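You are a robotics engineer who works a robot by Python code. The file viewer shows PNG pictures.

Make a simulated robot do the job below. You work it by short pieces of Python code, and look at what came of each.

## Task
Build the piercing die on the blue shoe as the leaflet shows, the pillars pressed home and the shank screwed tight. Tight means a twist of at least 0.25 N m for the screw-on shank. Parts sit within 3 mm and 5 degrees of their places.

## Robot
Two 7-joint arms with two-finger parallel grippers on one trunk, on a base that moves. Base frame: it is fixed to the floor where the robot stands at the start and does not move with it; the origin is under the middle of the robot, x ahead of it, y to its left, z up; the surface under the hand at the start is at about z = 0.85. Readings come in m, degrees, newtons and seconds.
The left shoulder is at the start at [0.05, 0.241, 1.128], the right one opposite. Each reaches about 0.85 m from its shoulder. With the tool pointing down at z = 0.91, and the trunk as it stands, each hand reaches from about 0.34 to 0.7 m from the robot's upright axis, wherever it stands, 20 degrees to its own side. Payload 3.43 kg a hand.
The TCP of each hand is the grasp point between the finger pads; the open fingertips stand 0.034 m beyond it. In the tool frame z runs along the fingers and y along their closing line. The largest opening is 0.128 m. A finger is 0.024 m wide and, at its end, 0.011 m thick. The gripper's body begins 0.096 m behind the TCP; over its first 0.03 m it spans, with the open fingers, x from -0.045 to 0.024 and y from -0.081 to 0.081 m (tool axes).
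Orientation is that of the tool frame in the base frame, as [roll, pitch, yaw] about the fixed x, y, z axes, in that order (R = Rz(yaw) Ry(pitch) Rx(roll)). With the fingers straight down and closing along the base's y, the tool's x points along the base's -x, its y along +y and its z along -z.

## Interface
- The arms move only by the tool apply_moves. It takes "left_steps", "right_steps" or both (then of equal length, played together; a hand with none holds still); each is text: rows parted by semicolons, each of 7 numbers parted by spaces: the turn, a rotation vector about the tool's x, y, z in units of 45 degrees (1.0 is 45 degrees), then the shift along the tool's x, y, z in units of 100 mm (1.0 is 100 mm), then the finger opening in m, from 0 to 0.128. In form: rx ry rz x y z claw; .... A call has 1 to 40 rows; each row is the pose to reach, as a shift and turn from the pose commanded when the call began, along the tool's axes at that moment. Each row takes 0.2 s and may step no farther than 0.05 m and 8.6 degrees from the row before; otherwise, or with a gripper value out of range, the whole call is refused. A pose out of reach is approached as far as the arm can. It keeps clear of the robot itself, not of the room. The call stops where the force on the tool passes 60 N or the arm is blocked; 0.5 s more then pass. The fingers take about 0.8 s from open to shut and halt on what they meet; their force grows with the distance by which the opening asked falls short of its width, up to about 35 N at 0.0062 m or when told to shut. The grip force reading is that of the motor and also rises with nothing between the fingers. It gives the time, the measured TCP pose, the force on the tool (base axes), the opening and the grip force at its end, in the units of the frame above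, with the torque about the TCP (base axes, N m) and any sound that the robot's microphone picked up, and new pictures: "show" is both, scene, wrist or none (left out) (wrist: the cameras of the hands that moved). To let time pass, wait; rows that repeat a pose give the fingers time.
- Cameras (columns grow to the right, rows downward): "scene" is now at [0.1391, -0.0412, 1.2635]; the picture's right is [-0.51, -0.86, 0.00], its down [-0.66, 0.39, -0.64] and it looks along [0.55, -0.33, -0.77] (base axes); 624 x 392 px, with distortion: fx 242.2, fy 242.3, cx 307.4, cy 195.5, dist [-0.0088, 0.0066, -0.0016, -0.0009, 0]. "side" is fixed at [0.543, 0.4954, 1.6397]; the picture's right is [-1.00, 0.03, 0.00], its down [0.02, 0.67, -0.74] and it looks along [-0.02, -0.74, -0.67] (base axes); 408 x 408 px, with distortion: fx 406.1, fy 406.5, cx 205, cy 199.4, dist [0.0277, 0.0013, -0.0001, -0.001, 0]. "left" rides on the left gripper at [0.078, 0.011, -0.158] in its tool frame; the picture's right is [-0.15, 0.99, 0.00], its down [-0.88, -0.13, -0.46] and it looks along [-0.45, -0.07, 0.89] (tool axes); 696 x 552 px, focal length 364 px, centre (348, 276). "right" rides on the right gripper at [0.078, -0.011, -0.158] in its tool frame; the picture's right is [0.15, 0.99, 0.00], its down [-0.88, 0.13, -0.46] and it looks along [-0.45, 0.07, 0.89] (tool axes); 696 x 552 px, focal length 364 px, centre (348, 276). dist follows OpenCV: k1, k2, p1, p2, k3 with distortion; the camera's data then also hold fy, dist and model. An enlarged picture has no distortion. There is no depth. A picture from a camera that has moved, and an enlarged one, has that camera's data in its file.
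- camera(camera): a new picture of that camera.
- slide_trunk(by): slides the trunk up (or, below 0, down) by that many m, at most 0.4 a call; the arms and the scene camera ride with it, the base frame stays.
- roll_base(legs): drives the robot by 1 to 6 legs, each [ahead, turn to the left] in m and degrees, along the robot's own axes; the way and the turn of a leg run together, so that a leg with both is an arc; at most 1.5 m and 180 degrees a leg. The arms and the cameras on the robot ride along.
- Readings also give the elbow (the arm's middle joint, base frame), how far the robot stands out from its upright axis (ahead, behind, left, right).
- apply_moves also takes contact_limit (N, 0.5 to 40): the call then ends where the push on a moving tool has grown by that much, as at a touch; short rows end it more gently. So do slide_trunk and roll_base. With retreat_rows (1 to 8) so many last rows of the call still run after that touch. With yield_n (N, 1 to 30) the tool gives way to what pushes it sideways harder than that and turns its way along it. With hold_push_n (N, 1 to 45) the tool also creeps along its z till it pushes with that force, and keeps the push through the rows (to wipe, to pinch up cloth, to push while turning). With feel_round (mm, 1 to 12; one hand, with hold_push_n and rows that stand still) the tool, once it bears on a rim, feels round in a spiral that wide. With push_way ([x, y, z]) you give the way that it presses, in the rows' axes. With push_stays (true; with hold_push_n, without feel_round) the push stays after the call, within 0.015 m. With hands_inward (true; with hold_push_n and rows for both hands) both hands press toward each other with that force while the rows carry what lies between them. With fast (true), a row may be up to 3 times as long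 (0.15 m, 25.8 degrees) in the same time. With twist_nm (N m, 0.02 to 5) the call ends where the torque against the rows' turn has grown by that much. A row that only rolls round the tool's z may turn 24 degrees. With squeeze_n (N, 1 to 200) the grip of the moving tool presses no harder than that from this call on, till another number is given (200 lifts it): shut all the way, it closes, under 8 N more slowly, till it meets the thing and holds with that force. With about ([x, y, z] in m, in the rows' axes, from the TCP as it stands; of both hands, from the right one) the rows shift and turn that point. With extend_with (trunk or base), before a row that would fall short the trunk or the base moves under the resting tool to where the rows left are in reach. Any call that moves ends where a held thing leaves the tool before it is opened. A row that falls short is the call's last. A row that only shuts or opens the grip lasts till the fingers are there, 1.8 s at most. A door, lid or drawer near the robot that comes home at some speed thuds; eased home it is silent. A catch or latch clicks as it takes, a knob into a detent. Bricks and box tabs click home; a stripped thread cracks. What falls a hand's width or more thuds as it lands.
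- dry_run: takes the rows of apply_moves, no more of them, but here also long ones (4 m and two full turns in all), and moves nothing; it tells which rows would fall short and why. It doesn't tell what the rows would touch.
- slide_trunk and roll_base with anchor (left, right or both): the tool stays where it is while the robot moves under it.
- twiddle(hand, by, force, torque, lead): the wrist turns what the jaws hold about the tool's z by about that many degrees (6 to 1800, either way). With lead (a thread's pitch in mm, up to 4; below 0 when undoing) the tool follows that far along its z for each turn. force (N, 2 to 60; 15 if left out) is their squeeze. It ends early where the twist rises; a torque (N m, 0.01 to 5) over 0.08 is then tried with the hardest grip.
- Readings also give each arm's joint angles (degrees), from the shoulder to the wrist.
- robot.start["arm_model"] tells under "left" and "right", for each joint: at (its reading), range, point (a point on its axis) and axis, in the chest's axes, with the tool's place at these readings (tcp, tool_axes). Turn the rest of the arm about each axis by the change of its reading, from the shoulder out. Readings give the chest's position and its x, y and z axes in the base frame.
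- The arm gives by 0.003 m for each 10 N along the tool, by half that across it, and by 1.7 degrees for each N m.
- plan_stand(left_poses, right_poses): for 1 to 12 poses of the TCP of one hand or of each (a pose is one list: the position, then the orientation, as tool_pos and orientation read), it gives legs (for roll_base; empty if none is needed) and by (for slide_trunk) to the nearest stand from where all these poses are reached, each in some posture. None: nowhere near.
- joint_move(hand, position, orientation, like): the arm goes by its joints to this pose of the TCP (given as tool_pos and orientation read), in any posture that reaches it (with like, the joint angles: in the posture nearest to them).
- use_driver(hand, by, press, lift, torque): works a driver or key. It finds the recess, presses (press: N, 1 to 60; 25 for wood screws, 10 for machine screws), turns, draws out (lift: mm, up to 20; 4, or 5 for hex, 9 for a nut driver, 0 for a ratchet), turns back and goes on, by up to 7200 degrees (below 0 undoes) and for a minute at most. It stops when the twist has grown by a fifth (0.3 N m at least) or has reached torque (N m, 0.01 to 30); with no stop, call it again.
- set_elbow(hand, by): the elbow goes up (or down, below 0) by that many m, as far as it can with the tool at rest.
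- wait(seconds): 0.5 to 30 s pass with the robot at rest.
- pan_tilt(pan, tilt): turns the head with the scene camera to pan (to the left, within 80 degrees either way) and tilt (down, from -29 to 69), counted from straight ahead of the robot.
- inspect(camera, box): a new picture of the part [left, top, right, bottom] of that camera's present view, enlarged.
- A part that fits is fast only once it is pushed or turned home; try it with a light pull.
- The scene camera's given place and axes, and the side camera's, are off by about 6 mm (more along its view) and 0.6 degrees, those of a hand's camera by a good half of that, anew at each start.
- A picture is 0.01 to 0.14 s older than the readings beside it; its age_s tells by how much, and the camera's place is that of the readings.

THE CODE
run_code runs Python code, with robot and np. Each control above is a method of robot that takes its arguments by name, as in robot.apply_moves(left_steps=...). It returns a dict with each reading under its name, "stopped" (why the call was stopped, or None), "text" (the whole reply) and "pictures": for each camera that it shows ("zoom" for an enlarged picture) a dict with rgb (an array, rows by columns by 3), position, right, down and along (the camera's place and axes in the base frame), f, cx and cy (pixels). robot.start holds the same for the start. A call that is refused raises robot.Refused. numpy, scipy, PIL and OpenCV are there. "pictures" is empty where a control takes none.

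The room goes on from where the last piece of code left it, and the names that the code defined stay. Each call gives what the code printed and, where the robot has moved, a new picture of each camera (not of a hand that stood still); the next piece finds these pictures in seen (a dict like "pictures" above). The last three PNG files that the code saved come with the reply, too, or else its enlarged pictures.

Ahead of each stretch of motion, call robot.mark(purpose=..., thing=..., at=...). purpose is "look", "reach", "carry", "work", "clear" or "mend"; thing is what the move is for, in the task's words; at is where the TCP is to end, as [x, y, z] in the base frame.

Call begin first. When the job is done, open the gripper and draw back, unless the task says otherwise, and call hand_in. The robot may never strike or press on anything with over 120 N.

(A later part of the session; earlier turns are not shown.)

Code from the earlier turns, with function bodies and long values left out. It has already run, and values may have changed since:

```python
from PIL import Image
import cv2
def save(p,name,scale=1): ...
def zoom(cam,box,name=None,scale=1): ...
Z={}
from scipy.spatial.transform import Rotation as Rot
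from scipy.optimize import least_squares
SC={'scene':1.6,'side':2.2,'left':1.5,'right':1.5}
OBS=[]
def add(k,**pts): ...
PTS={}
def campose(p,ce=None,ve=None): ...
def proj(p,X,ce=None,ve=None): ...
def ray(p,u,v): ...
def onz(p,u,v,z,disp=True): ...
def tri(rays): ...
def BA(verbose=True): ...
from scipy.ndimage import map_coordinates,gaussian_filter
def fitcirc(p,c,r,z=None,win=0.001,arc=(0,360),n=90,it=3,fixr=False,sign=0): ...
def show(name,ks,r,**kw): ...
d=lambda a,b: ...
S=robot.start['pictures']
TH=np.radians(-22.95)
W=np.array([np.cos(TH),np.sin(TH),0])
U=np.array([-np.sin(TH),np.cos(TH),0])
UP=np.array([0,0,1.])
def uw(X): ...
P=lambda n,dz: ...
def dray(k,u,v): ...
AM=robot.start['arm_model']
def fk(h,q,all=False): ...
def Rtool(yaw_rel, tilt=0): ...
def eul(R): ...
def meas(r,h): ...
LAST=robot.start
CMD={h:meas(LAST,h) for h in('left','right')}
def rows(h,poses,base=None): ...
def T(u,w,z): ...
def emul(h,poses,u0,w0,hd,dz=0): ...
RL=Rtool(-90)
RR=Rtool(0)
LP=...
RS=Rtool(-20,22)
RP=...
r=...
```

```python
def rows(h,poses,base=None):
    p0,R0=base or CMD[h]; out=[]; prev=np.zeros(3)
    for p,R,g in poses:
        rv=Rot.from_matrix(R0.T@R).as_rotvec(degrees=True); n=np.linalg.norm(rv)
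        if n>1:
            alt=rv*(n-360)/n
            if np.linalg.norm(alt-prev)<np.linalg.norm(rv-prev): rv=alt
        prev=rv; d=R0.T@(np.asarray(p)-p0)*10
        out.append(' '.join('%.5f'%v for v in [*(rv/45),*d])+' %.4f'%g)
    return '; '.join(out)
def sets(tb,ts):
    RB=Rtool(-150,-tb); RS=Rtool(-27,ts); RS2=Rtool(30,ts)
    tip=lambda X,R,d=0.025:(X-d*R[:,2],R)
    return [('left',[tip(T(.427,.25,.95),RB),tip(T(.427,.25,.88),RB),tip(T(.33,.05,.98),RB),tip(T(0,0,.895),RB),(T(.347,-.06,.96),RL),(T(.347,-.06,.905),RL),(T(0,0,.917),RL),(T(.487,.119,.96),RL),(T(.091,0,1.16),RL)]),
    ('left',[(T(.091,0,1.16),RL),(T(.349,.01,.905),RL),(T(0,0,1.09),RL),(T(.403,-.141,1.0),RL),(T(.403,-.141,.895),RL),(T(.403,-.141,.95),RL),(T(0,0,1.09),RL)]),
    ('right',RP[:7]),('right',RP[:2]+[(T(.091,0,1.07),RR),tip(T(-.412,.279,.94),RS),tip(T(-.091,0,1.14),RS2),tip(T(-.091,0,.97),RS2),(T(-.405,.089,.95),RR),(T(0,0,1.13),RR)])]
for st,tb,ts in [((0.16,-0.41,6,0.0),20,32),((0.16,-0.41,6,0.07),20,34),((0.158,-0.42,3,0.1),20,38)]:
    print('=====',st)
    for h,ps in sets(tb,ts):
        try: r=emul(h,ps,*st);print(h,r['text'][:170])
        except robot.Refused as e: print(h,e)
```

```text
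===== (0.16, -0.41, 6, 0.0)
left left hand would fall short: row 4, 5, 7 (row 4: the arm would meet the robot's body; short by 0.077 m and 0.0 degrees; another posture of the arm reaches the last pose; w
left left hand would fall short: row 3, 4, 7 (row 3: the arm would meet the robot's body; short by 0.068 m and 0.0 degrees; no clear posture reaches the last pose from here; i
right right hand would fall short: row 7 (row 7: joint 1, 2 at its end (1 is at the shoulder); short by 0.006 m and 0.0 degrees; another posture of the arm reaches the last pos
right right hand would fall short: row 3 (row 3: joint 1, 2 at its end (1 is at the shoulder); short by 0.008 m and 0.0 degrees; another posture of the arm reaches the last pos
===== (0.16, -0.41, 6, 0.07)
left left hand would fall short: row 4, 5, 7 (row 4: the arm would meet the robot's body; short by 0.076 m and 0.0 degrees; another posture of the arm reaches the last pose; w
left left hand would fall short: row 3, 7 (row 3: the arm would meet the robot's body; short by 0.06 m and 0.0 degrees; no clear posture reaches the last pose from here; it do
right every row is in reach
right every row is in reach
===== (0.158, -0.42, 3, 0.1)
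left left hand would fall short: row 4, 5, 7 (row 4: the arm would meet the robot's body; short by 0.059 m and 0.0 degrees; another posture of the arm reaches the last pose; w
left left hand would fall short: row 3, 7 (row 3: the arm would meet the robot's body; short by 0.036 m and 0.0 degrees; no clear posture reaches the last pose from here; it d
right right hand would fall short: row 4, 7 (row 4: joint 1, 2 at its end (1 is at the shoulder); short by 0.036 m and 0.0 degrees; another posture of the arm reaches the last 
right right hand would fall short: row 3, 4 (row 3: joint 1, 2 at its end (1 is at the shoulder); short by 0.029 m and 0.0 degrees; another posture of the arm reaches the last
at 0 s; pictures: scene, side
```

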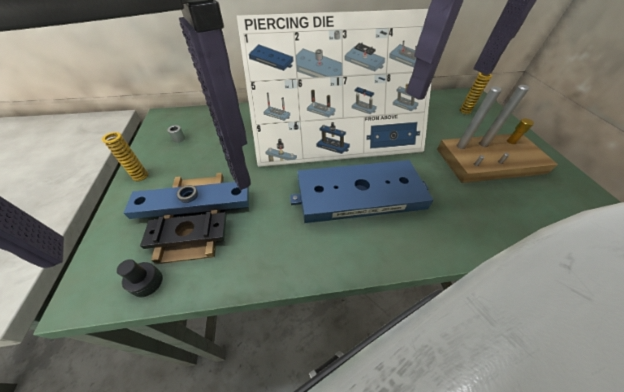

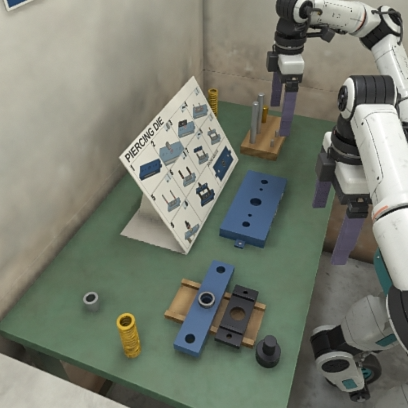

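```python
def emul2(h,poses,u0,w0,hd,dz=0):
    B=T(u0,w0,dz); Rb=Rot.from_euler('z',TH+np.radians(hd)).as_matrix()
    ps=[(Rb.T@(p-B),Rb.T@R,0.05) for p,R in poses]
    o='right' if h=='left' else 'left'; s=-1 if o=='right' else 1
    oth=[(np.array([0.3,s*0.55,1.13]),Rtool(23+120*(-s)),0.05)]*len(ps)
    return robot.dry_run(**{h+'_steps':rows(h,ps),o+'_steps':rows(o,oth)})
for st,tb,ts in [((0.16,-0.41,6,0.07),20,34),((0.158,-0.42,0,0.1),20,40),((0.158,-0.42,0,0.05),20,40),((0.12,-0.42,0,0.07),20,36),((0.08,-0.42,0,0.0),20,30)]:
    print('=====',st)
    for h,ps in sets(tb,ts):
        try: r=emul2(h,ps,*st);print(h,r['text'][:170])
        except robot.Refused as e: print(h,e)
```

```text
===== (0.16, -0.41, 6, 0.07)
left left hand would fall short: row 4, 5, 7 (row 4: the arm would meet the robot's body; short by 0.076 m and 0.0 degrees; another posture of the arm reaches the last pose; w
left left hand would fall short: row 3, 7 (row 3: the arm would meet the robot's body; short by 0.06 m and 0.0 degrees; no clear posture reaches the last pose from here; it do
right left hand would fall short: row 1, 2, 3, 4, 5, 6, 7 (row 1: joint 1, 6 at its end (1 is at the shoulder); short by 0.169 m and 18.0 degrees; another posture of the arm re
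right left hand would fall short: row 1, 2, 3, 4, 5, 6, 7, 8 (row 1: joint 1, 6 at its end (1 is at the shoulder); short by 0.169 m and 18.0 degrees; another posture of the arm
===== (0.158, -0.42, 0, 0.1)
left left hand would fall short: row 4 (row 4: the arm would meet the robot's body; short by 0.039 m and 0.0 degrees; another posture of the arm reaches the last pose; with ex
left left hand would fall short: row 3, 7 (row 3: the arm would meet the robot's body; short by 0.011 m and 0.0 degrees; the last pose is in reach with the trunk moved by 0.05
right left hand would fall short: row 1, 2, 3, 4, 5, 6, 7 (row 1: joint 1, 6 at its end (1 is at the shoulder); short by 0.169 m and 18.0 degrees; another posture of the arm re
right left hand would fall short: row 1, 2, 3, 4, 5, 6, 7, 8 (row 1: joint 1, 6 at its end (1 is at the shoulder); short by 0.169 m and 18.0 degrees; another posture of the arm
===== (0.158, -0.42, 0, 0.05)
left left hand would fall short: row 4 (row 4: the arm would meet the robot's body; short by 0.037 m and 0.0 degrees; another posture of the arm reaches the last pose; with ex
left left hand would fall short: row 3, 7 (row 3: the arm would meet the robot's body; short by 0.021 m and 0.0 degrees; the last pose is in reach with the trunk moved by 0.1 
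right left hand would fall short: row 1, 2, 3, 4, 5, 6, 7 (row 1: joint 1, 6 at its end (1 is at the shoulder); short by 0.169 m and 18.0 degrees; another posture of the arm re
right left hand would fall short: row 1, 2, 3, 4, 5, 6, 7, 8 (row 1: joint 1, 6 at its end (1 is at the shoulder); short by 0.169 m and 18.0 degrees; another posture of the arm
===== (0.12, -0.42, 0, 0.07)
left every row is in reach
left every row is in reach
right left hand would fall short: row 1, 2, 3, 4, 5, 6, 7 (row 1: joint 1, 6 at its end (1 is at the shoulder); short by 0.169 m and 18.0 degrees; another posture of the arm re
right left hand would fall short: row 1, 2, 3, 4, 5, 6, 7, 8 (row 1: joint 1, 6 at its end (1 is at the shoulder); short by 0.169 m and 18.0 degrees; another posture of the arm
===== (0.08, -0.42, 0, 0.0)
left every row is in reach
left every row is in reach
right left hand would fall short: row 1, 2, 3, 4, 5, 6, 7 (row 1: joint 1, 6 at its end (1 is at the shoulder); short by 0.169 m and 18.0 degrees; another posture of the arm re
right left hand would fall short: row 1, 2, 3, 4, 5, 6, 7, 8 (row 1: joint 1, 6 at its end (1 is at the shoulder); short by 0.169 m and 18.0 degrees; another posture of the arm
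at 0 s; pictures: scene, side
```

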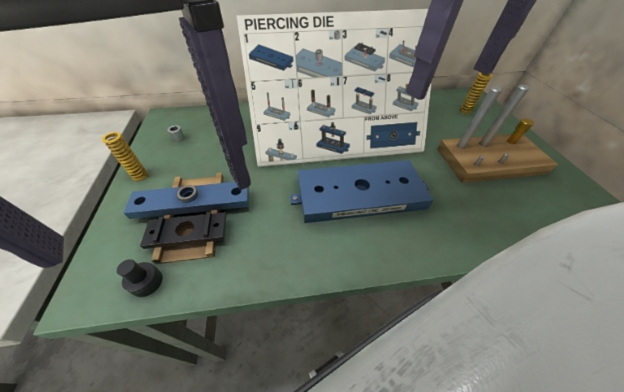

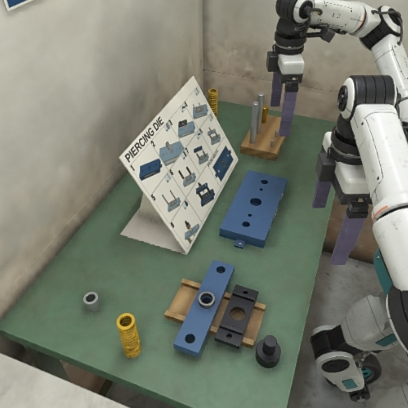

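```python
def emul2(h,poses,u0,w0,hd,dz=0):
    B=T(u0,w0,dz); Rb=Rot.from_euler('z',TH+np.radians(hd)).as_matrix()
    ps=[(Rb.T@(p-B),Rb.T@R,0.05) for p,R in poses]
    if h=='left': return robot.dry_run(left_steps=rows(h,ps))
    oth=[(np.array([0.45,0.38,1.1]),Rtool(-90),0.05)]*len(ps)
    return robot.dry_run(right_steps=rows(h,ps),left_steps=rows('left',oth))
for st,tb,ts in [((0.08,-0.42,0,0.0),15,30),((0.1,-0.42,0,0.07),15,34)]:
    print('=====',st)
    for h,ps in sets(tb,ts):
        try: r=emul2(h,ps,*st);print(h,r['text'][:200])
        except robot.Refused as e: print(h,e)
def ik(h,p,R,q0,w=0.002):
    lo,hi=np.array(AM[h]['range']).T
    def f(q):
        P,RR_=fk(h,q); return np.concatenate([(P-p)*100,Rot.from_matrix(RR_@R.T).as_rotvec()*30,(q-q0)*w])
    s=least_squares(f,np.clip(q0,lo+3,hi-3),bounds=(lo+2,hi-2)); return s.x,np.linalg.norm(s.fun[:6])
B=T(0.08,-0.42,1.1276); Rb=Rot.from_euler('z',TH).as_matrix()
for p,R in RP:
    q,e=ik('right',Rb.T@(p-B),Rb.T@R,np.array([110,30,70,80,50,100,0.]))
    print(uw(p),q.round(0),round(e,3),fk('right',q,True)[2][3])
```

```text
===== (0.08, -0.42, 0, 0.0)
left every row is in reach
left every row is in reach
right right hand would fall short: row 4, 5, 7 (row 4: joint 1, 2 at its end (1 is at the shoulder); short by 0.105 m and 0.0 degrees; another posture of the arm reaches the last pose; with extend_with the 
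right right hand would fall short: row 3, 4, 8 (row 3: joint 1, 2 at its end (1 is at the shoulder); short by 0.143 m and 0.0 degrees; another posture of the arm reaches the last pose; with extend_with the 
===== (0.1, -0.42, 0, 0.07)
left every row is in reach
left every row is in reach
right right hand would fall short: row 4, 5, 7 (row 4: joint 1, 2 at its end (1 is at the shoulder); short by 0.108 m and 0.0 degrees; another posture of the arm reaches the last pose; with extend_with the 
right right hand would fall short: row 3, 4, 8 (row 3: joint 1, 2 at its end (1 is at the shoulder); short by 0.112 m and 0.0 degrees; another posture of the arm reaches the last pose; with extend_with the 
[-0.25 -0.03  1.1 ] [109. -21.  75. 101.  69. 113. 170.] 8.813 [ 0.3277 -0.148   0.1035]
[-0.273  0.025  1.05 ] [143. -21. 133.  95.  42.  74. -48.] 0.002 [ 0.24   -0.1437  0.2257]
[-0.273  0.025  0.925] [130. -21. 136. 103.  55.  59. -56.] 0.002 [ 0.2853 -0.143   0.1775]
[ 0.056 -0.     0.94 ] [ 96. -21. 145.   4.  44. 110.  20.] 16.086 [ 0.3435 -0.1407  0.0167]
[-0.332  0.025  0.925] [113. -21. 113.  98.  70.  74. -69.] 0.002 [ 0.325  -0.1471  0.1097]
[-0.332  0.09   1.07 ] [115. -15.  96.  70.  68.  99. -55.] 0.001 [ 0.3273 -0.1792  0.1256]
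[0.091 0.    1.07 ] [111. -21. 145.   4.  52. 113.  23.] 14.858 [ 0.3296 -0.1407  0.0909]
[-0.412  0.279  0.96 ] [ 97.  13. 100.  16.  81.  71. -10.] 0.005 [ 0.3455 -0.3319  0.0311]
[-0.091 -0.     1.16 ] [164. -21. 145.  88.  39.  82. -15.] 13.507 [ 0.1471 -0.1407  0.2775]
[-0.091 -0.     0.99 ] [154. -21. 145. 124.  70.  53. -56.] 15.233 [ 0.1945 -0.1407  0.256 ]
[-0.405  0.089  0.95 ] [105.  -6. 102.  70.  72.  85. -62.] 0.001 [ 0.351  -0.2299  0.0762]
[0.   0.   1.13] [134. -21. 145.  38.  45. 113.  -1.] 13.119 [ 0.2737 -0.1407  0.1907]
at 0 s; pictures: scene, side
```

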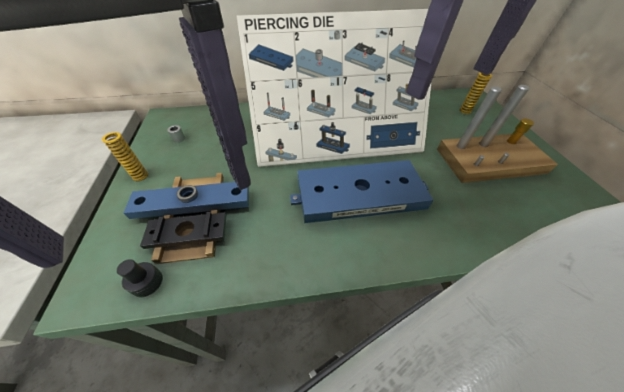

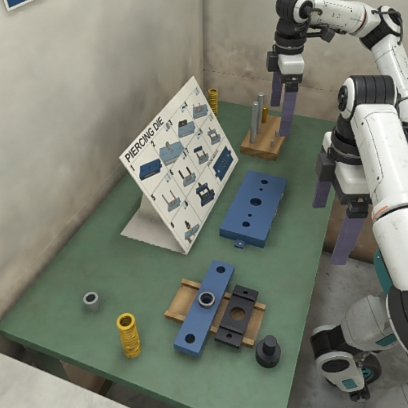

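```python
QN=np.array([100,35,-70,90,-60,95,0.])
for p,R in RP[1:]:
    q,e=ik('right',Rb.T@(p-B),Rb.T@R,QN)
    print(uw(p),q.round(0),round(e,3),fk('right',q,True)[2][3])
q1,e=ik('right',Rb.T@(T(-.273,0.0,1.1)-B),Rb.T@RR,QN); q0=np.array(AM['right']['at']); print(q1)
for s in np.linspace(0,1,9):
    P_,R_=fk('right',q0+(q1-q0)*s); print(uw(Rb@P_+B),R_[:,2])
```

```text
[-0.273  0.025  1.05 ] [104.  61. -80.  95. -80. 112.  37.] 0.001 [ 0.2107 -0.5032  0.0447]
[-0.273  0.025  0.925] [ 90.  66. -85. 103. -89.  96.  37.] 0.001 [ 0.1943 -0.5162  0.0031]
[ 0.056 -0.     0.94 ] [ 99.  18. -92.  98. -82.  90.  80.] 0.001 [ 0.348  -0.316   0.0458]
[-0.332  0.025  0.925] [ 90.  71. -84.  98. -89.  96.  27.] 0.001 [ 0.1694 -0.5279  0.0022]
[-0.332  0.09   1.07 ] [108.  53. -85.  70. -86. 112.  18.] 0.0 [ 0.2401 -0.4784  0.0637]
[0.091 0.    1.07 ] [115.   9. -89.  83. -66.  97.  76.] 0.001 [ 0.3295 -0.272   0.1321]
[-0.412  0.279  0.96 ] [ 96.  29. -95.  16. -89.  73.   7.] 0.008 [ 0.329  -0.3751  0.0271]
[-0.091 -0.     1.16 ] [124.  37. -81. 107. -77. 109.  90.] 0.001 [ 0.2622 -0.4131  0.1479]
[-0.091 -0.     0.99 ] [ 97.  42. -80. 126. -99. 103. 101.] 0.002 [ 0.2912 -0.4341  0.033 ]
[-0.405  0.089  0.95 ] [ 95.  62. -87.  70. -90.  98.   8.] 0.0 [ 0.2121 -0.5056  0.0158]
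[0.   0.   1.13] [120.  23. -87.  87. -62. 105.  69.] 0.001 [ 0.3028 -0.3423  0.1495]
[121.4743  61.5958 -92.7881  95.6623 -71.7506 113.      37.4263]
[-0.3059 -0.0895  1.1326] [-0.001  -0.0003 -1.    ]
[-0.3444 -0.1013  1.1206] [ 0.0339  0.0955 -0.9949]
[-0.3629 -0.1045  1.0986] [ 0.0557  0.2015 -0.9779]
[-0.3619 -0.0957  1.075 ] [ 0.0567  0.2947 -0.9539]
[-0.3456 -0.0772  1.0578] [ 0.0356  0.3524 -0.9352]
[-0.3206 -0.0541  1.0514] [ 0.0019  0.3567 -0.9342]
[-0.295  -0.0317  1.0567] [-0.0257  0.2975 -0.9544]
[-0.277  -0.0131  1.0729] [-0.0286  0.1748 -0.9842]
[-0.273  0.     1.1  ] [ 0.  0. -1.]
at 0 s; pictures: none, as the robot has not moved
```

```python
def mark(purpose,thing,at): robot.mark(purpose=purpose,thing=thing,at=[round(float(v),4) for v in at])
mark('reach','die button',T(0.08,-0.42+0.305,1.13))
r=robot.roll_base(legs=[[0,-88],[0.062,0],[0.025,65]]); LAST=r
print(r['text']); print(uw(np.array([*r['chest position']])))
```

```text
time: 7.7
left_tool_pos: [0.2963, -0.1992, 1.13]
left_orientation: [-180.0, 0.0, 157.5]
left_ft_force: [0.5, -0.2, 0.4]
left_moment: [0.01, 0.0, 0.01]
left_finger_gap: 0.128
left_grip_force: 0.0
left_joint angles: [122.6, 13.0, -78.6, 99.5, -54.9, 101.2, -86.5]
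left_elbow: [0.4072, 0.0721, 1.2963]
right_tool_pos: [0.1713, -0.5649, 1.1337]
right_orientation: [-179.9, 0.1, 157.4]
right_ft_force: [-0.4, -0.3, 0.5]
right_moment: [0.02, -0.02, 0.0]
right_finger_gap: 0.1281
right_grip_force: 0.2
right_joint angles: [-5.2, 115.2, 34.8, 106.5, -56.2, 107.6, -149.1]
right_elbow: [-0.1107, -0.5888, 1.2681]
trunk travel left (down, up): [-0.299, 0.102]
robot x, y, heading: [0.0126, -0.0858, -22.8]
stands out: [0.377, 0.28, 0.345, 0.588]
chest position: [0.0147, -0.0826, 1.1281]
chest axes: [[0.9232, -0.3842, 0.0001], [0.3842, 0.9232, 0.0002], [-0.0002, -0.0002, 1.0]]
head pan, tilt: [-30.8, 50.3]
[ 0.0774 -0.4247  1.1281]
at 8 s; pictures: scene, right, left, side
```

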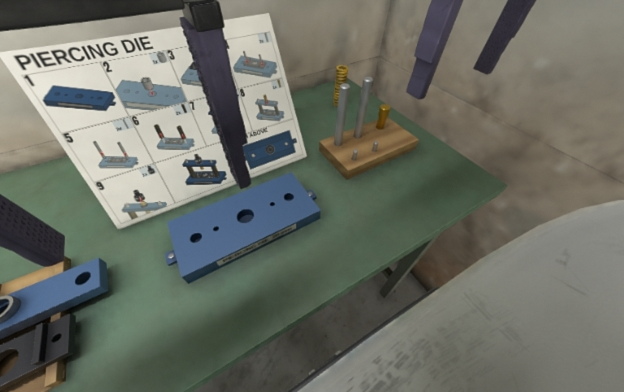

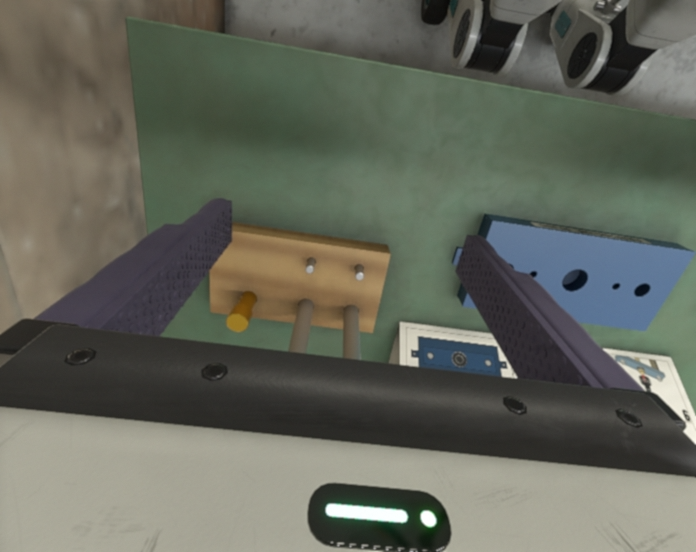

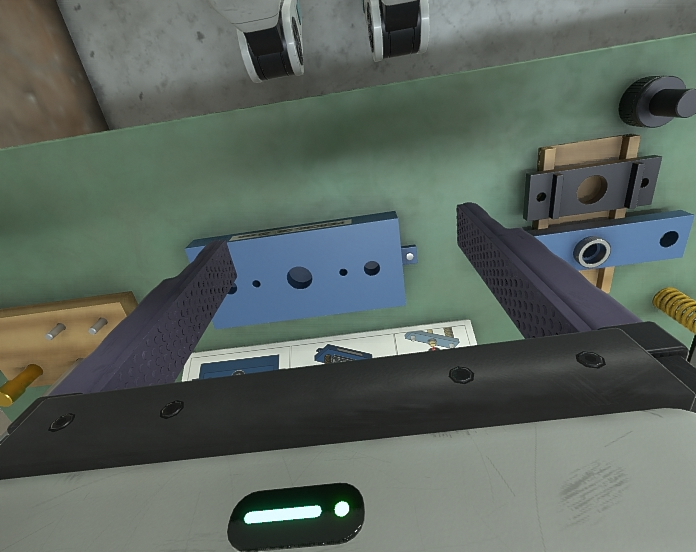

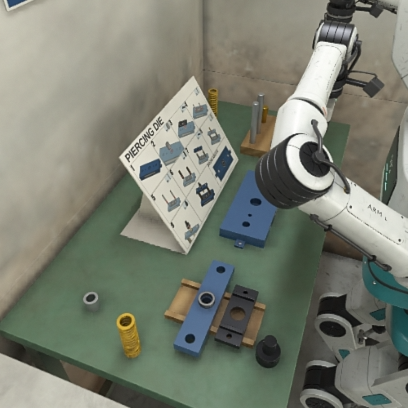

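```python
CMD={h:meas(LAST,h) for h in('left','right')}
FULL={}
def vid(cam): return cam+('0' if cam=='side' else '%.1f'%LAST['time'])
def full(cam):
    k=(cam,LAST['time'])
    if k not in FULL:
        p=robot.camera(camera=cam)['pictures'][cam]; p['cam']=cam;p['view']=vid(cam); FULL[k]=p
    return FULL[k]
def zat(cam,X,half,name=None,key=None):
    p=full(cam); X=np.asarray(X); c,R=campose(p); dep=(X-c)@R[:,2]; u,v=proj(p,X); H,Wd=p['rgb'].shape[:2]
    a=min(max(half*p['f']/dep,Wd/12.),Wd/2); b=a*H/Wd
    u=np.clip(u,a,Wd-a);v=np.clip(v,b,H-b)
    z=zoom(cam,[u-a,v-b,u+a,v+b],name,SC[cam]); z['cam']=cam;z['view']=vid(cam)
    key=key or '%s_%d'%(vid(cam),len(Z)); Z[key]=z; z['key']=key; return z
def circ(c,r,n=72,R=np.eye(3)):
    th=np.linspace(0,2*np.pi,n,endpoint=False); return np.asarray(c)+r*np.stack([np.cos(th),np.sin(th),0*th],1)@R.T
def overlay(p,name,curves=(),pts=(),col=(255,0,0)):
    s=SC[p['cam']]; h,w=p['rgb'].shape[:2]; im=np.array(Image.fromarray(p['rgb'].astype(np.uint8)).resize((int(w*s),int(h*s)),Image.LANCZOS))
    for C in curves:
        for u,v in proj(p,C)*s:
            if 0<=u<im.shape[1] and 0<=v<im.shape[0]: cv2.circle(im,(int(u),int(v)),1,col,-1)
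    for X in pts:
        u,v=proj(p,X)*s; cv2.drawMarker(im,(int(u),int(v)),(0,255,0),cv2.MARKER_CROSS,10,1)
    Image.fromarray(im).save(name)
def coarse(p,c,r,rng=0.003):
    if '_g' not in p: p['_g']=[gaussian_filter(p['rgb'][...,i].astype(float),0.7) for i in range(3)]
    g=np.arange(-rng,rng+1e-9,0.0003); O=np.array([(a,b,0) for a in g for b in g]); I=[]
    for rr in (r-0.0004,r+0.0004):
        uv=proj(p,circ(c,rr,48)[None]+O[:,None])-.5
        I.append(np.stack([map_coordinates(x,[uv[...,1],uv[...,0]],order=1,mode='nearest') for x in p['_g']],-1))
    sc=np.sqrt(np.linalg.norm(I[0]-I[1],axis=-1)).mean(1); return c+O[sc.argmax()]
RAD=dict(hC=.016,hDL=.00512,hDR=.00512,hPL=.01008,hPR=.01008,gC=.0163,gHL=.0052,gHR=.0052,tHL=.0103,tHR=.0103,tC=.0132,btn=.01,spr1=.011,spr2=.011)
def auto(p,names,rng=0.003,addobs=True):
    cs=[]
    for n in names:
        c,rr,e=fitcirc(p,coarse(p,PTS[n],RAD[n],rng),RAD[n],win=0.0007)
        ok=abs(rr-RAD[n])<0.0004 and e<0.15
        print(p['view'],n,'d(u,w) mm',((uw(c)-uw(PTS[n]))[:2]*1e3).round(2),'D %.2f e %.2f'%(rr*2e3,e),'' if ok else 'REJ')
        if ok and addobs:
            OBS[:]=[o for o in OBS if not(o[0]==p['key'] and o[1]==n)]; OBS.append((p['key'],n,*proj(p,c)))
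        cs.append(circ(c,rr,36))
    return cs
for k in Z: Z[k]['key']=k
a=zat('left',PTS['hC']+0.02*U,.13,key='l1_shoe'); overlay(a,'a.png',auto(a,['hC','hDL','hDR','hPL']),[PTS[n] for n in('sNL','sFL','sFR')])
b=zat('left',(PTS['gC']+PTS['tC'])/2,.12,key='l1_pl'); auto(b,['gC','gHR','tHL','tC'])
b=zat('right',PTS['hC']+0.02*U,.13,key='r1_shoe'); auto(b,['hC','hDL','hPL'])
b=zat('scene',PTS['hC'],.15,key='sc1_shoe'); auto(b,['hC','hDL','hDR','hPL','hPR'])
b=zat('scene',PTS['tHR']-0.03*W,.1,key='sc1_pl'); auto(b,['tHR','gHR'])
rk=[PTS[n] for n in('p1','p2','d1','d2','punch','kFL','kNL','kbNL','spr2')]
b=zat('right',PTS['d2']+0.03*W,.11,key='r1_rack'); overlay(b,'b.png',[],rk)
b=zat('scene',PTS['p2']-0.08*UP,.2,key='sc1_rack'); overlay(b,'c.png',[],rk)
```

```text
left7.7 hC d(u,w) mm [ 1.37 -0.32] D 32.18 e 0.05 
left7.7 hDL d(u,w) mm [ 1.3 -0.6] D 10.45 e 0.03 
left7.7 hDR d(u,w) mm [ 1.24 -0.39] D 10.41 e 0.03 
left7.7 hPL d(u,w) mm [ 1.27 -0.78] D 20.37 e 0.05 
left7.7 gC d(u,w) mm [ 1.01 -0.96] D 32.96 e 0.09 
left7.7 gHR d(u,w) mm [ 1.03 -1.12] D 10.91 e 0.07 
left7.7 tHL d(u,w) mm [ 1.01 -1.17] D 20.70 e 0.05 
left7.7 tC d(u,w) mm [ 1.13 -1.25] D 26.43 e 0.05 
right7.7 hC d(u,w) mm [-0.39  0.12] D 31.95 e 0.05 
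right7.7 hDL d(u,w) mm [-0.28 -0.01] D 10.01 e 0.05 
right7.7 hPL d(u,w) mm [-0.26 -0.11] D 19.96 e 0.05 
scene7.7 hC d(u,w) mm [0.11 0.56] D 32.05 e 0.05 
scene7.7 hDL d(u,w) mm [0.1  0.44] D 10.28 e 0.03 
scene7.7 hDR d(u,w) mm [0.03 0.34] D 10.22 e 0.03 
scene7.7 hPL d(u,w) mm [0.09 0.33] D 20.20 e 0.05 
scene7.7 hPR d(u,w) mm [0.04 0.38] D 20.18 e 0.05 
scene7.7 tHR d(u,w) mm [0.23 0.38] D 20.67 e 0.05 
scene7.7 gHR d(u,w) mm [0.15 0.38] D 10.60 e 0.09
at 8 s; pictures: a.png, b.png, c.png
```

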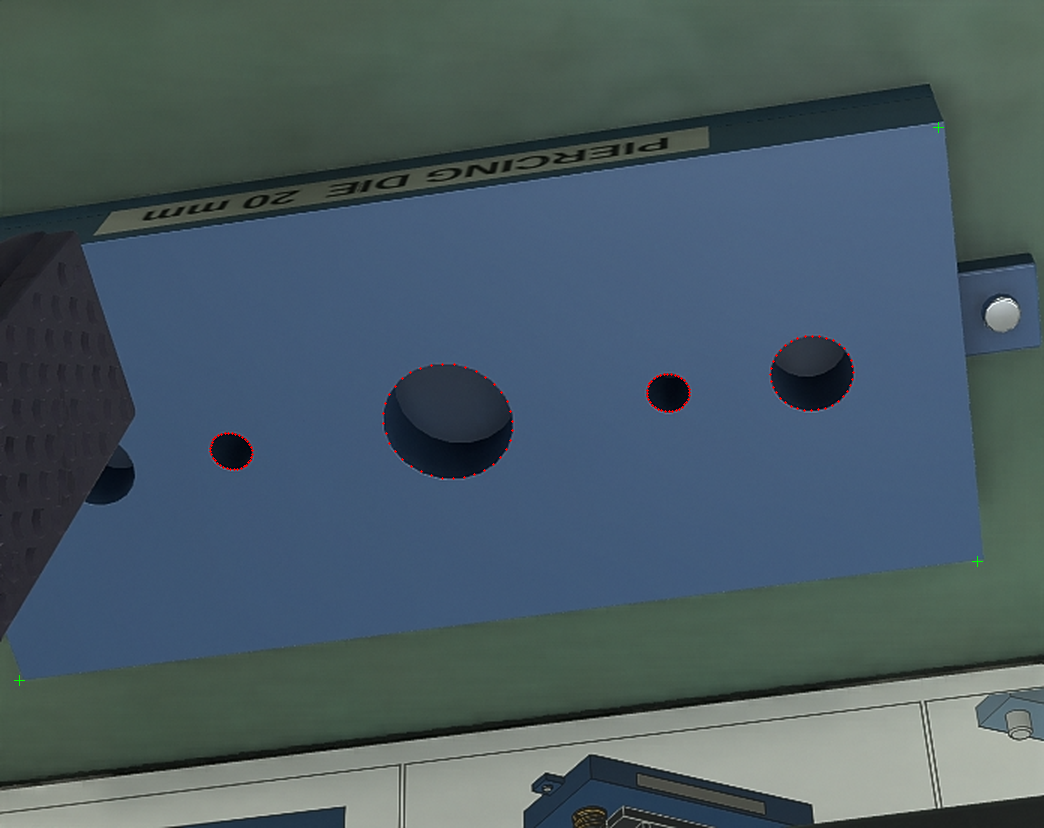

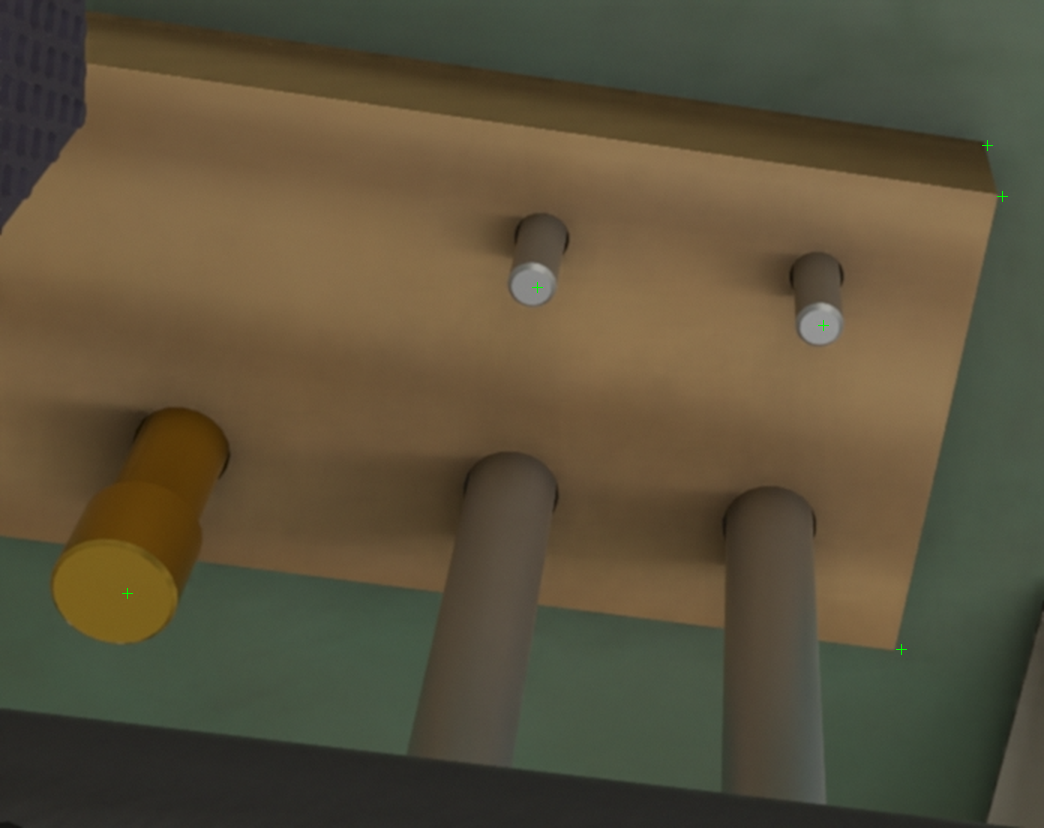

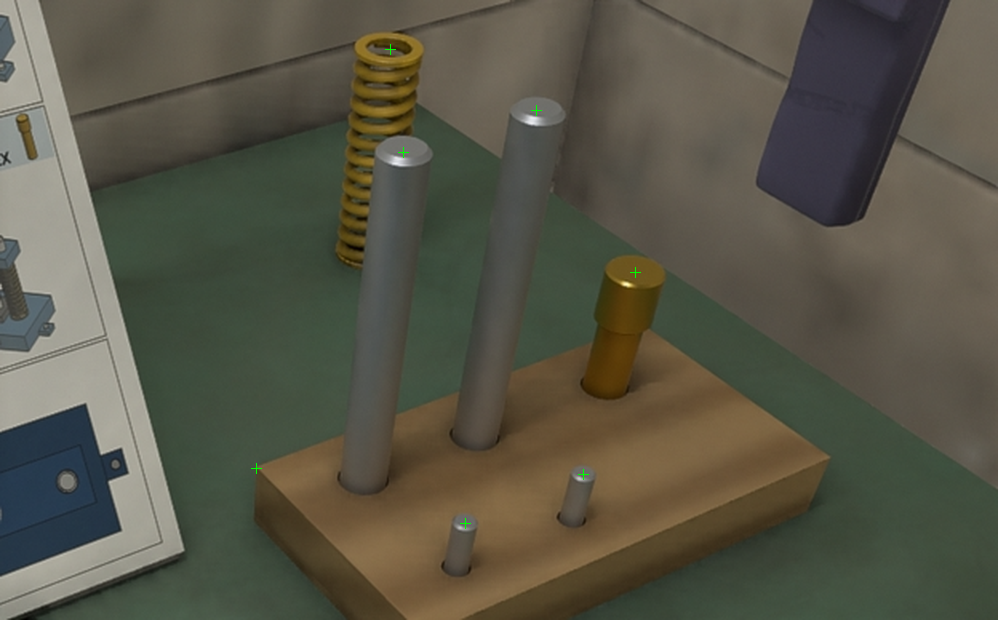

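```python
add('l1_shoe',sNL=(944,121),sFL=(983,560),sFR=(23,679),bNL=(930,84))
add('r1_rack',d1=(819.5,327),d2=(531.5,288),punch=(114,594),kNL=(997,195),kFL=(896,650),kbNL=(984,142))
add('sc1_rack',p1=(404,150.5),p2=(538,110),punch=(635,271),d1=(465,521),d2=(583,473),kFL=(256,467),spr2=(389.5,48))
for k,ns in [('sc_shoe','hC hDL hDR hPL hPR'),('si_shoe','hC hDL hDR hPL hPR'),('r_shoe','hC hDL hDR hPR'),('l_shoe','hC hDL hDR hPR')]:
    import io,contextlib
    with contextlib.redirect_stdout(io.StringIO()): auto(Z[k],ns.split(),0.0006)
BA(['hC','hPL','hPR','btn','spr1','gC','tC','bNL','p1','p2','d1','d2','punch','spr2'])
# depths
def depth_of(k,n,u,v):
    best=[(abs(np.linalg.norm((onz(Z[k],u,v,z)-PTS[n])[:2])-RAD[n]),z) for z in np.arange(PTS[n][2]-.04,PTS[n][2]-.003,0.0001)]
    return PTS[n][2]-min(best)[1]
print(depth_of('l1_shoe','hC',458,443),depth_of('l1_shoe','hPL',806,376.5),depth_of('sc_shoe','hC',480,279),depth_of('sc_shoe','hPL',218,318))
zoom('scene',[175,150,235,192],'a.png',1.6);zoom('scene',[228,45,288,85],'b.png',1.6);zoom('scene',[110,182,175,222],'c.png',1.6)
```

```text
scene [ 1.5679  0.4665 10.2365] [-0.0976  0.2326 -0.19  ]
side [ 3.7594 -0.7542  1.6861] [-0.0731 -0.1074 -0.0546]
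left [ 1.8888  0.5222 -1.3974] [ 0.2572 -0.2124  0.4502]
right [-0.0092  1.0801  1.3966] [-0.0392  0.1112 -0.0837]
bNL [ 0.3708 -0.177   0.8533] [1.7 1.2 2.5]
tC [ 0.5211 -0.0022  0.8994] [2.1 1.5 2.4]
gC [0.4557 0.0238 0.8801] [1.9 1.5 2.4]
p1 [ 0.3519 -0.6059  1.023 ] [1.8 2.  2.2]
p2 [ 0.3289 -0.6608  1.0235] [1.9 2.3 2.3]
punch [ 0.2991 -0.7286  0.9392] [1.9 2.3 2.4]
d1 [ 0.2921 -0.5804  0.9052] [1.7 1.8 2.4]
d2 [ 0.269  -0.6353  0.9053] [1.8 2.  2.4]
spr2 [ 0.4717 -0.8073  0.9601] [2.4 2.9 2.5]
btn [ 0.7723 -0.0234  0.8834] [2.8 1.9 2.5]
spr1 [0.6745 0.0829 0.9607] [2.5 1.8 2.3]
hC [ 0.3755 -0.3191  0.8819] [1.7 1.3 2.4]
hPL [ 0.4111 -0.2349  0.882 ] [1.8 1.3 2.4]
hPR [ 0.34   -0.4033  0.8819] [1.7 1.5 2.4]
0.019100000000002337 0.019300000000002315 0.01970000000000227 0.01900000000000235
at 8 s; pictures: a.png, b.png, c.png
```

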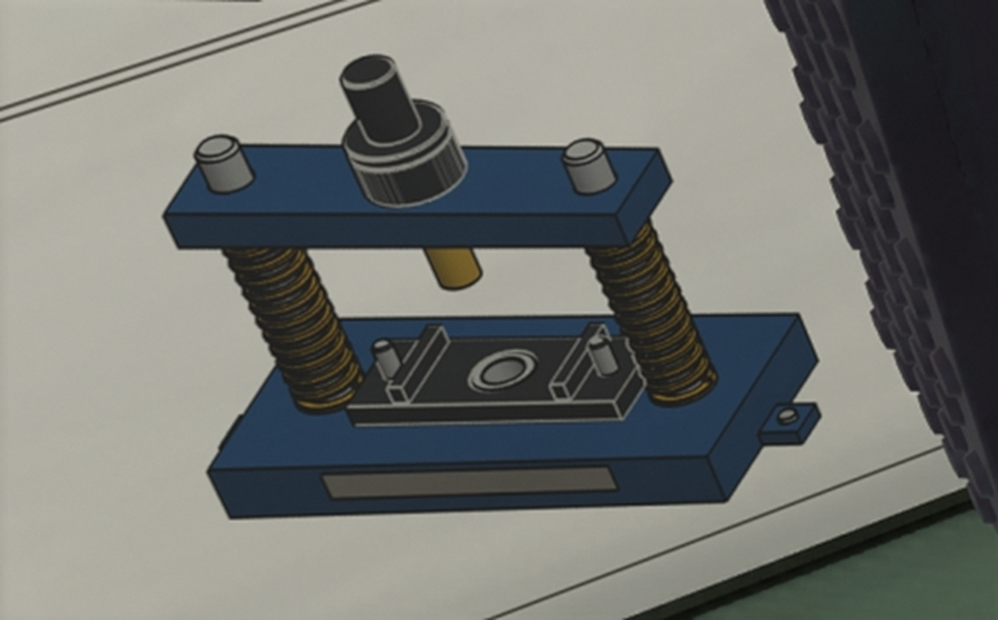

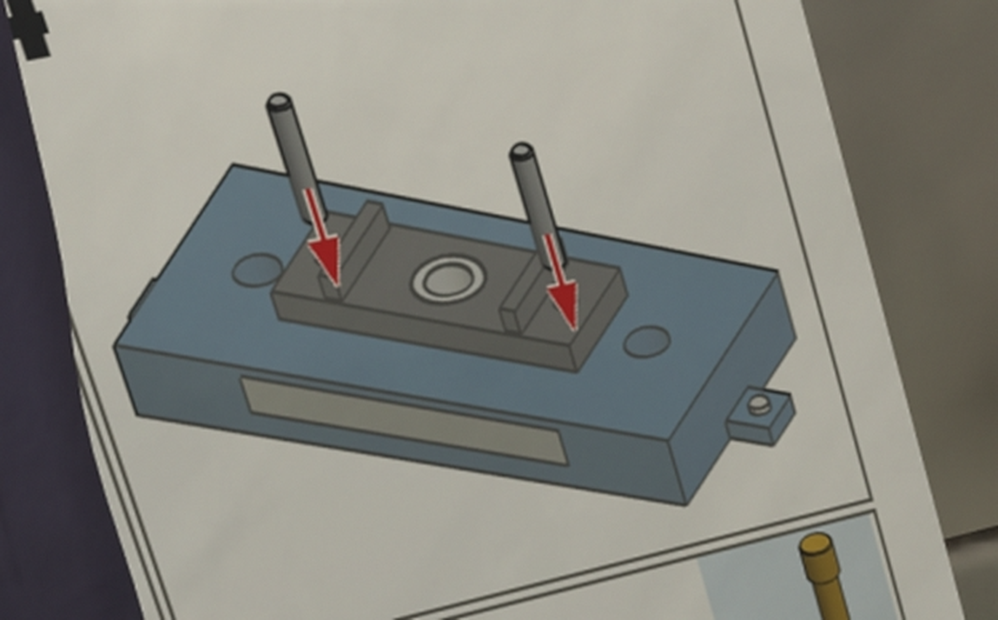

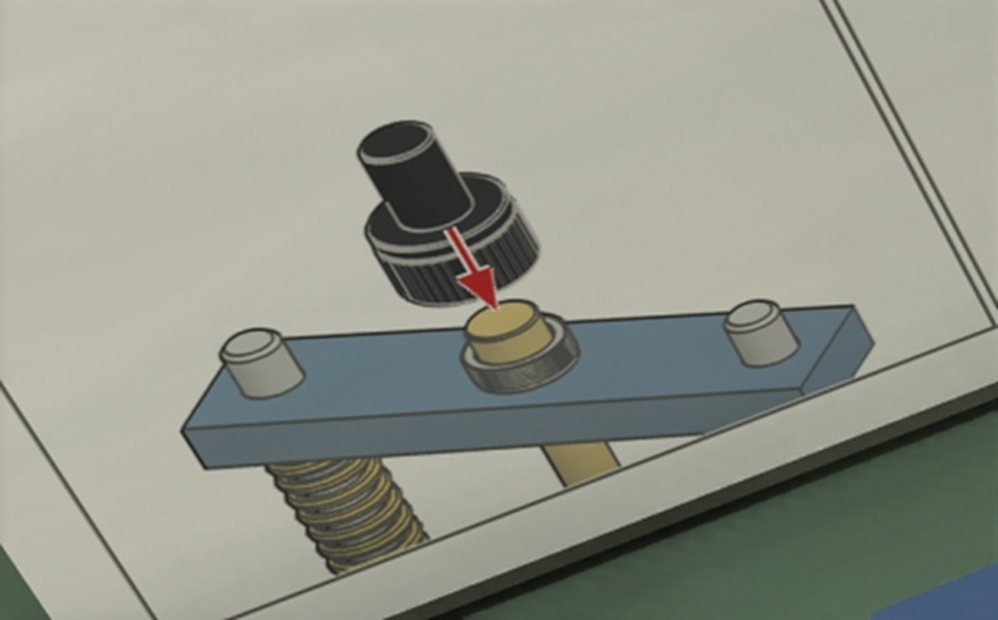

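```python
def tips(h,r=None):
    r=r or LAST; p,R=meas(r,h); g=r[h+'_finger_gap']/2
    return [p+R@np.array([x,y,0.034]) for y in(-g,g) for x in(-.012,.012)]
for h,n in(('left','a.png'),('right','b.png')):
    t=tips(h); a=zat(h,np.mean(t,0),0.085,key=h+'_tips'); a['tips']=t; overlay(a,n,[],t); print(h,proj(a,np.array(t))*1.5)
    p,R=meas(LAST,h); print(R.T@(a['position']-p),R.T@a['along'],R.T@a['right'])
t=tips('left'); a=zat('scene',np.mean(t[:2],0),0.03,key='sc_ltip'); overlay(a,'c.png',[],t)
```

```text
left [[162.3766 532.2456]
 [120.8228 402.676 ]
 [920.0569 425.2956]
 [917.733  283.9325]]
[ 0.078   0.0108 -0.1569] [-0.4507 -0.0674  0.8901] [-0.1456  0.9893  0.0012]
right [[123.9335 428.0333]
 [124.6977 286.2553]
 [882.6958 530.0228]
 [923.6355 399.9198]]
[ 0.0777 -0.0121 -0.1572] [-0.4489  0.0678  0.8911] [ 0.146   0.9893 -0.0018]
at 8 s; pictures: a.png, b.png, c.png
```

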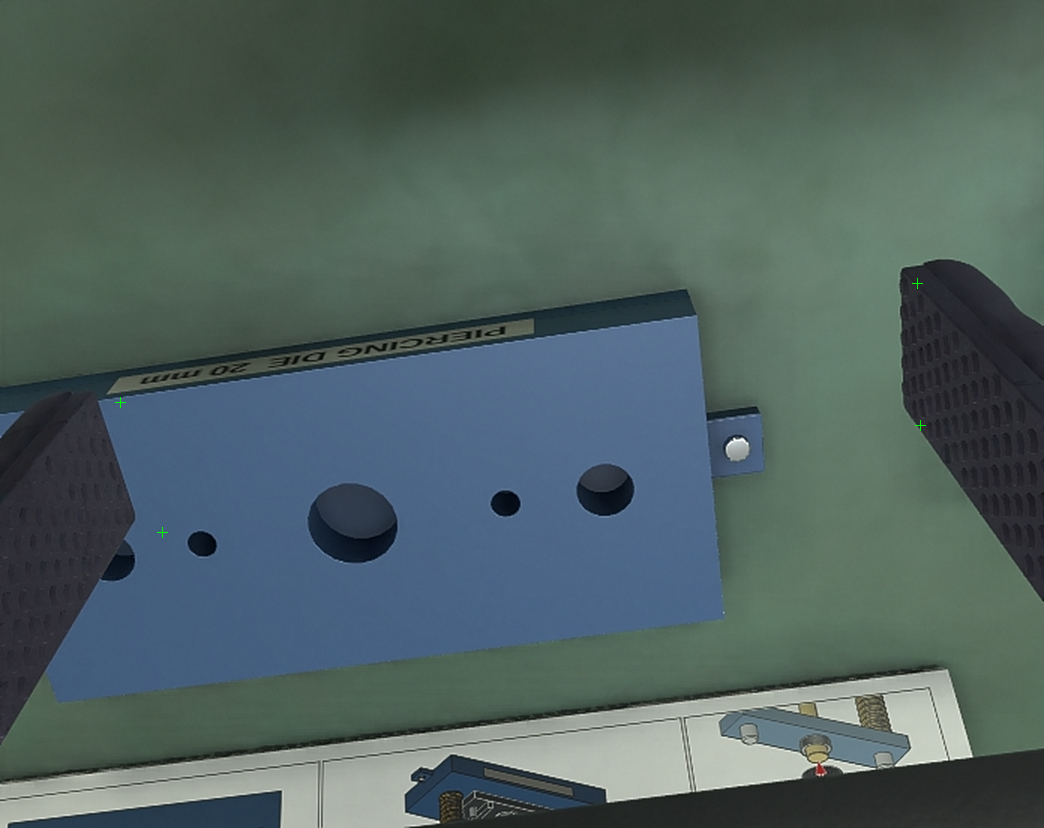

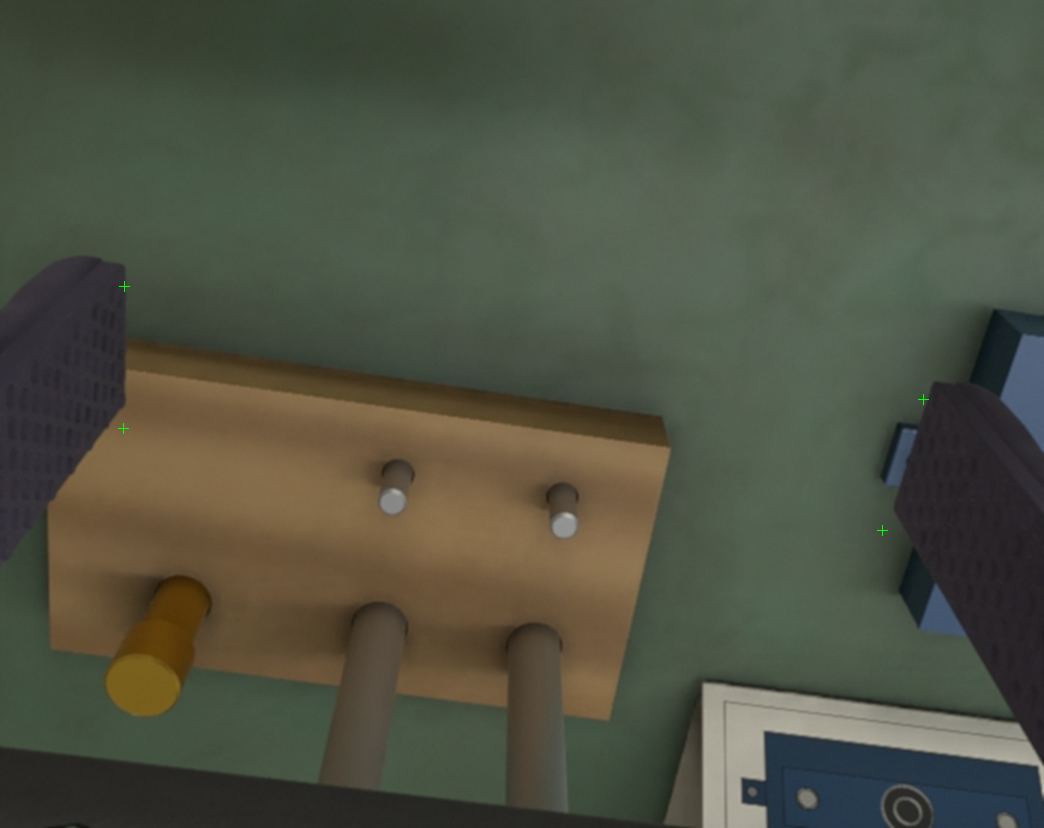

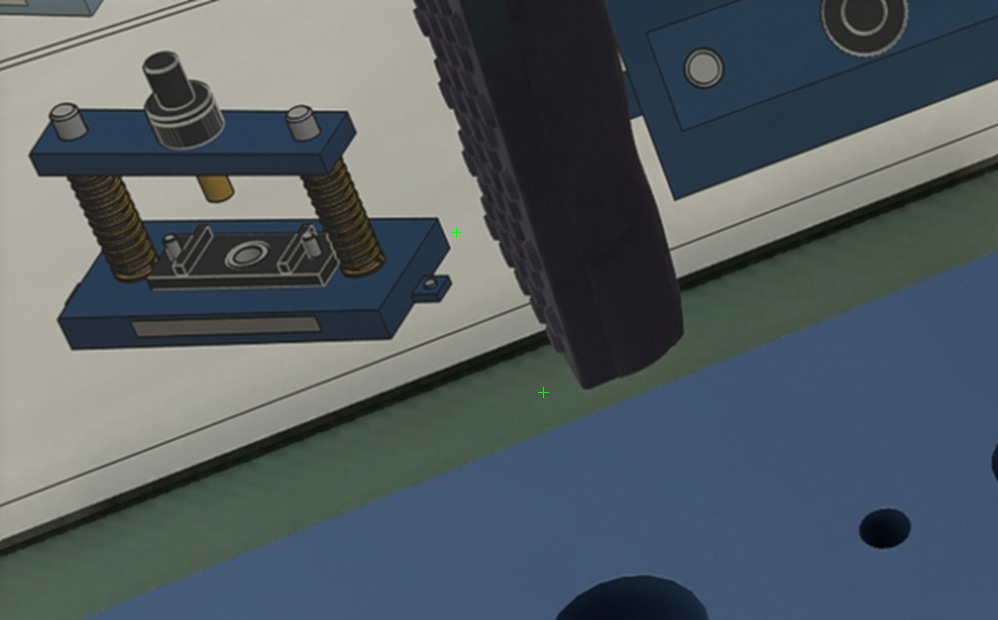

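```python
for h in('left','right'):
    for r_,p in((robot.start,S[h]),(LAST,full(h))):
        A=np.array(r_['chest axes']).T; c0=np.array(r_['chest position']); P_,R_=meas(r_,h)
        print(h,'cam in chest',A.T@(p['position']-c0),A.T@p['along'],'tcp in chest',A.T@(P_-c0),'cam in tool',R_.T@(p['position']-P_),R_.T@p['along'],'fk',fk(h,r_[h+'_joint angles'])[0])
for r_,p in((robot.start,S['scene']),(LAST,full('scene'))):
    A=np.array(r_['chest axes']).T; c0=np.array(r_['chest position']); print(A.T@(p['position']-c0),A.T@p['along'])
ims=[]
for h in('left','right'):
    t=tips(h); row=[]
    for i in(0,2):
        a=zat(h,np.mean(t[i:i+2],0),0.02,key='%s_tip%d'%(h,i)); row.append(np.clip((a['rgb']/255.)**0.6*255,0,255).astype(np.uint8))
    Image.fromarray(np.hstack(row)).save('a.png' if h=='left' else 'b.png')
```

```text
left cam in chest [0.2269 0.0097 0.1591] [ 0.4524 -0.0668 -0.8894] tcp in chest [ 0.3051 -0.0008  0.0019] cam in tool [ 0.0782  0.0104 -0.1572] [-0.4523 -0.066   0.8895] fk [ 0.3052 -0.0012  0.0022]
left cam in chest [0.2268 0.0112 0.1588] [ 0.4507 -0.0668 -0.8901] tcp in chest [0.3048 0.0005 0.0019] cam in tool [ 0.078   0.0108 -0.1569] [-0.4507 -0.0674  0.8901] fk [ 0.3056 -0.0008  0.0022]
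right cam in chest [ 0.2531 -0.397   0.1628] [ 0.4488  0.0667 -0.8912] tcp in chest [ 0.3295 -0.3857  0.0051] cam in tool [ 0.077  -0.0113 -0.1574] [-0.4519  0.0667  0.8896] fk [ 0.3304 -0.3859  0.0053]
right cam in chest [ 0.252  -0.3969  0.1628] [ 0.4503  0.0661 -0.8905] tcp in chest [ 0.3299 -0.3851  0.0057] cam in tool [ 0.0777 -0.0121 -0.1572] [-0.4489  0.0678  0.8911] fk [ 0.3303 -0.3862  0.0053]
[ 0.1392 -0.0413  0.1359] [ 0.5489 -0.3271 -0.7693]
[ 0.1386 -0.0405  0.1354] [ 0.5488 -0.327  -0.7693]
at 8 s; pictures: a.png, b.png
```

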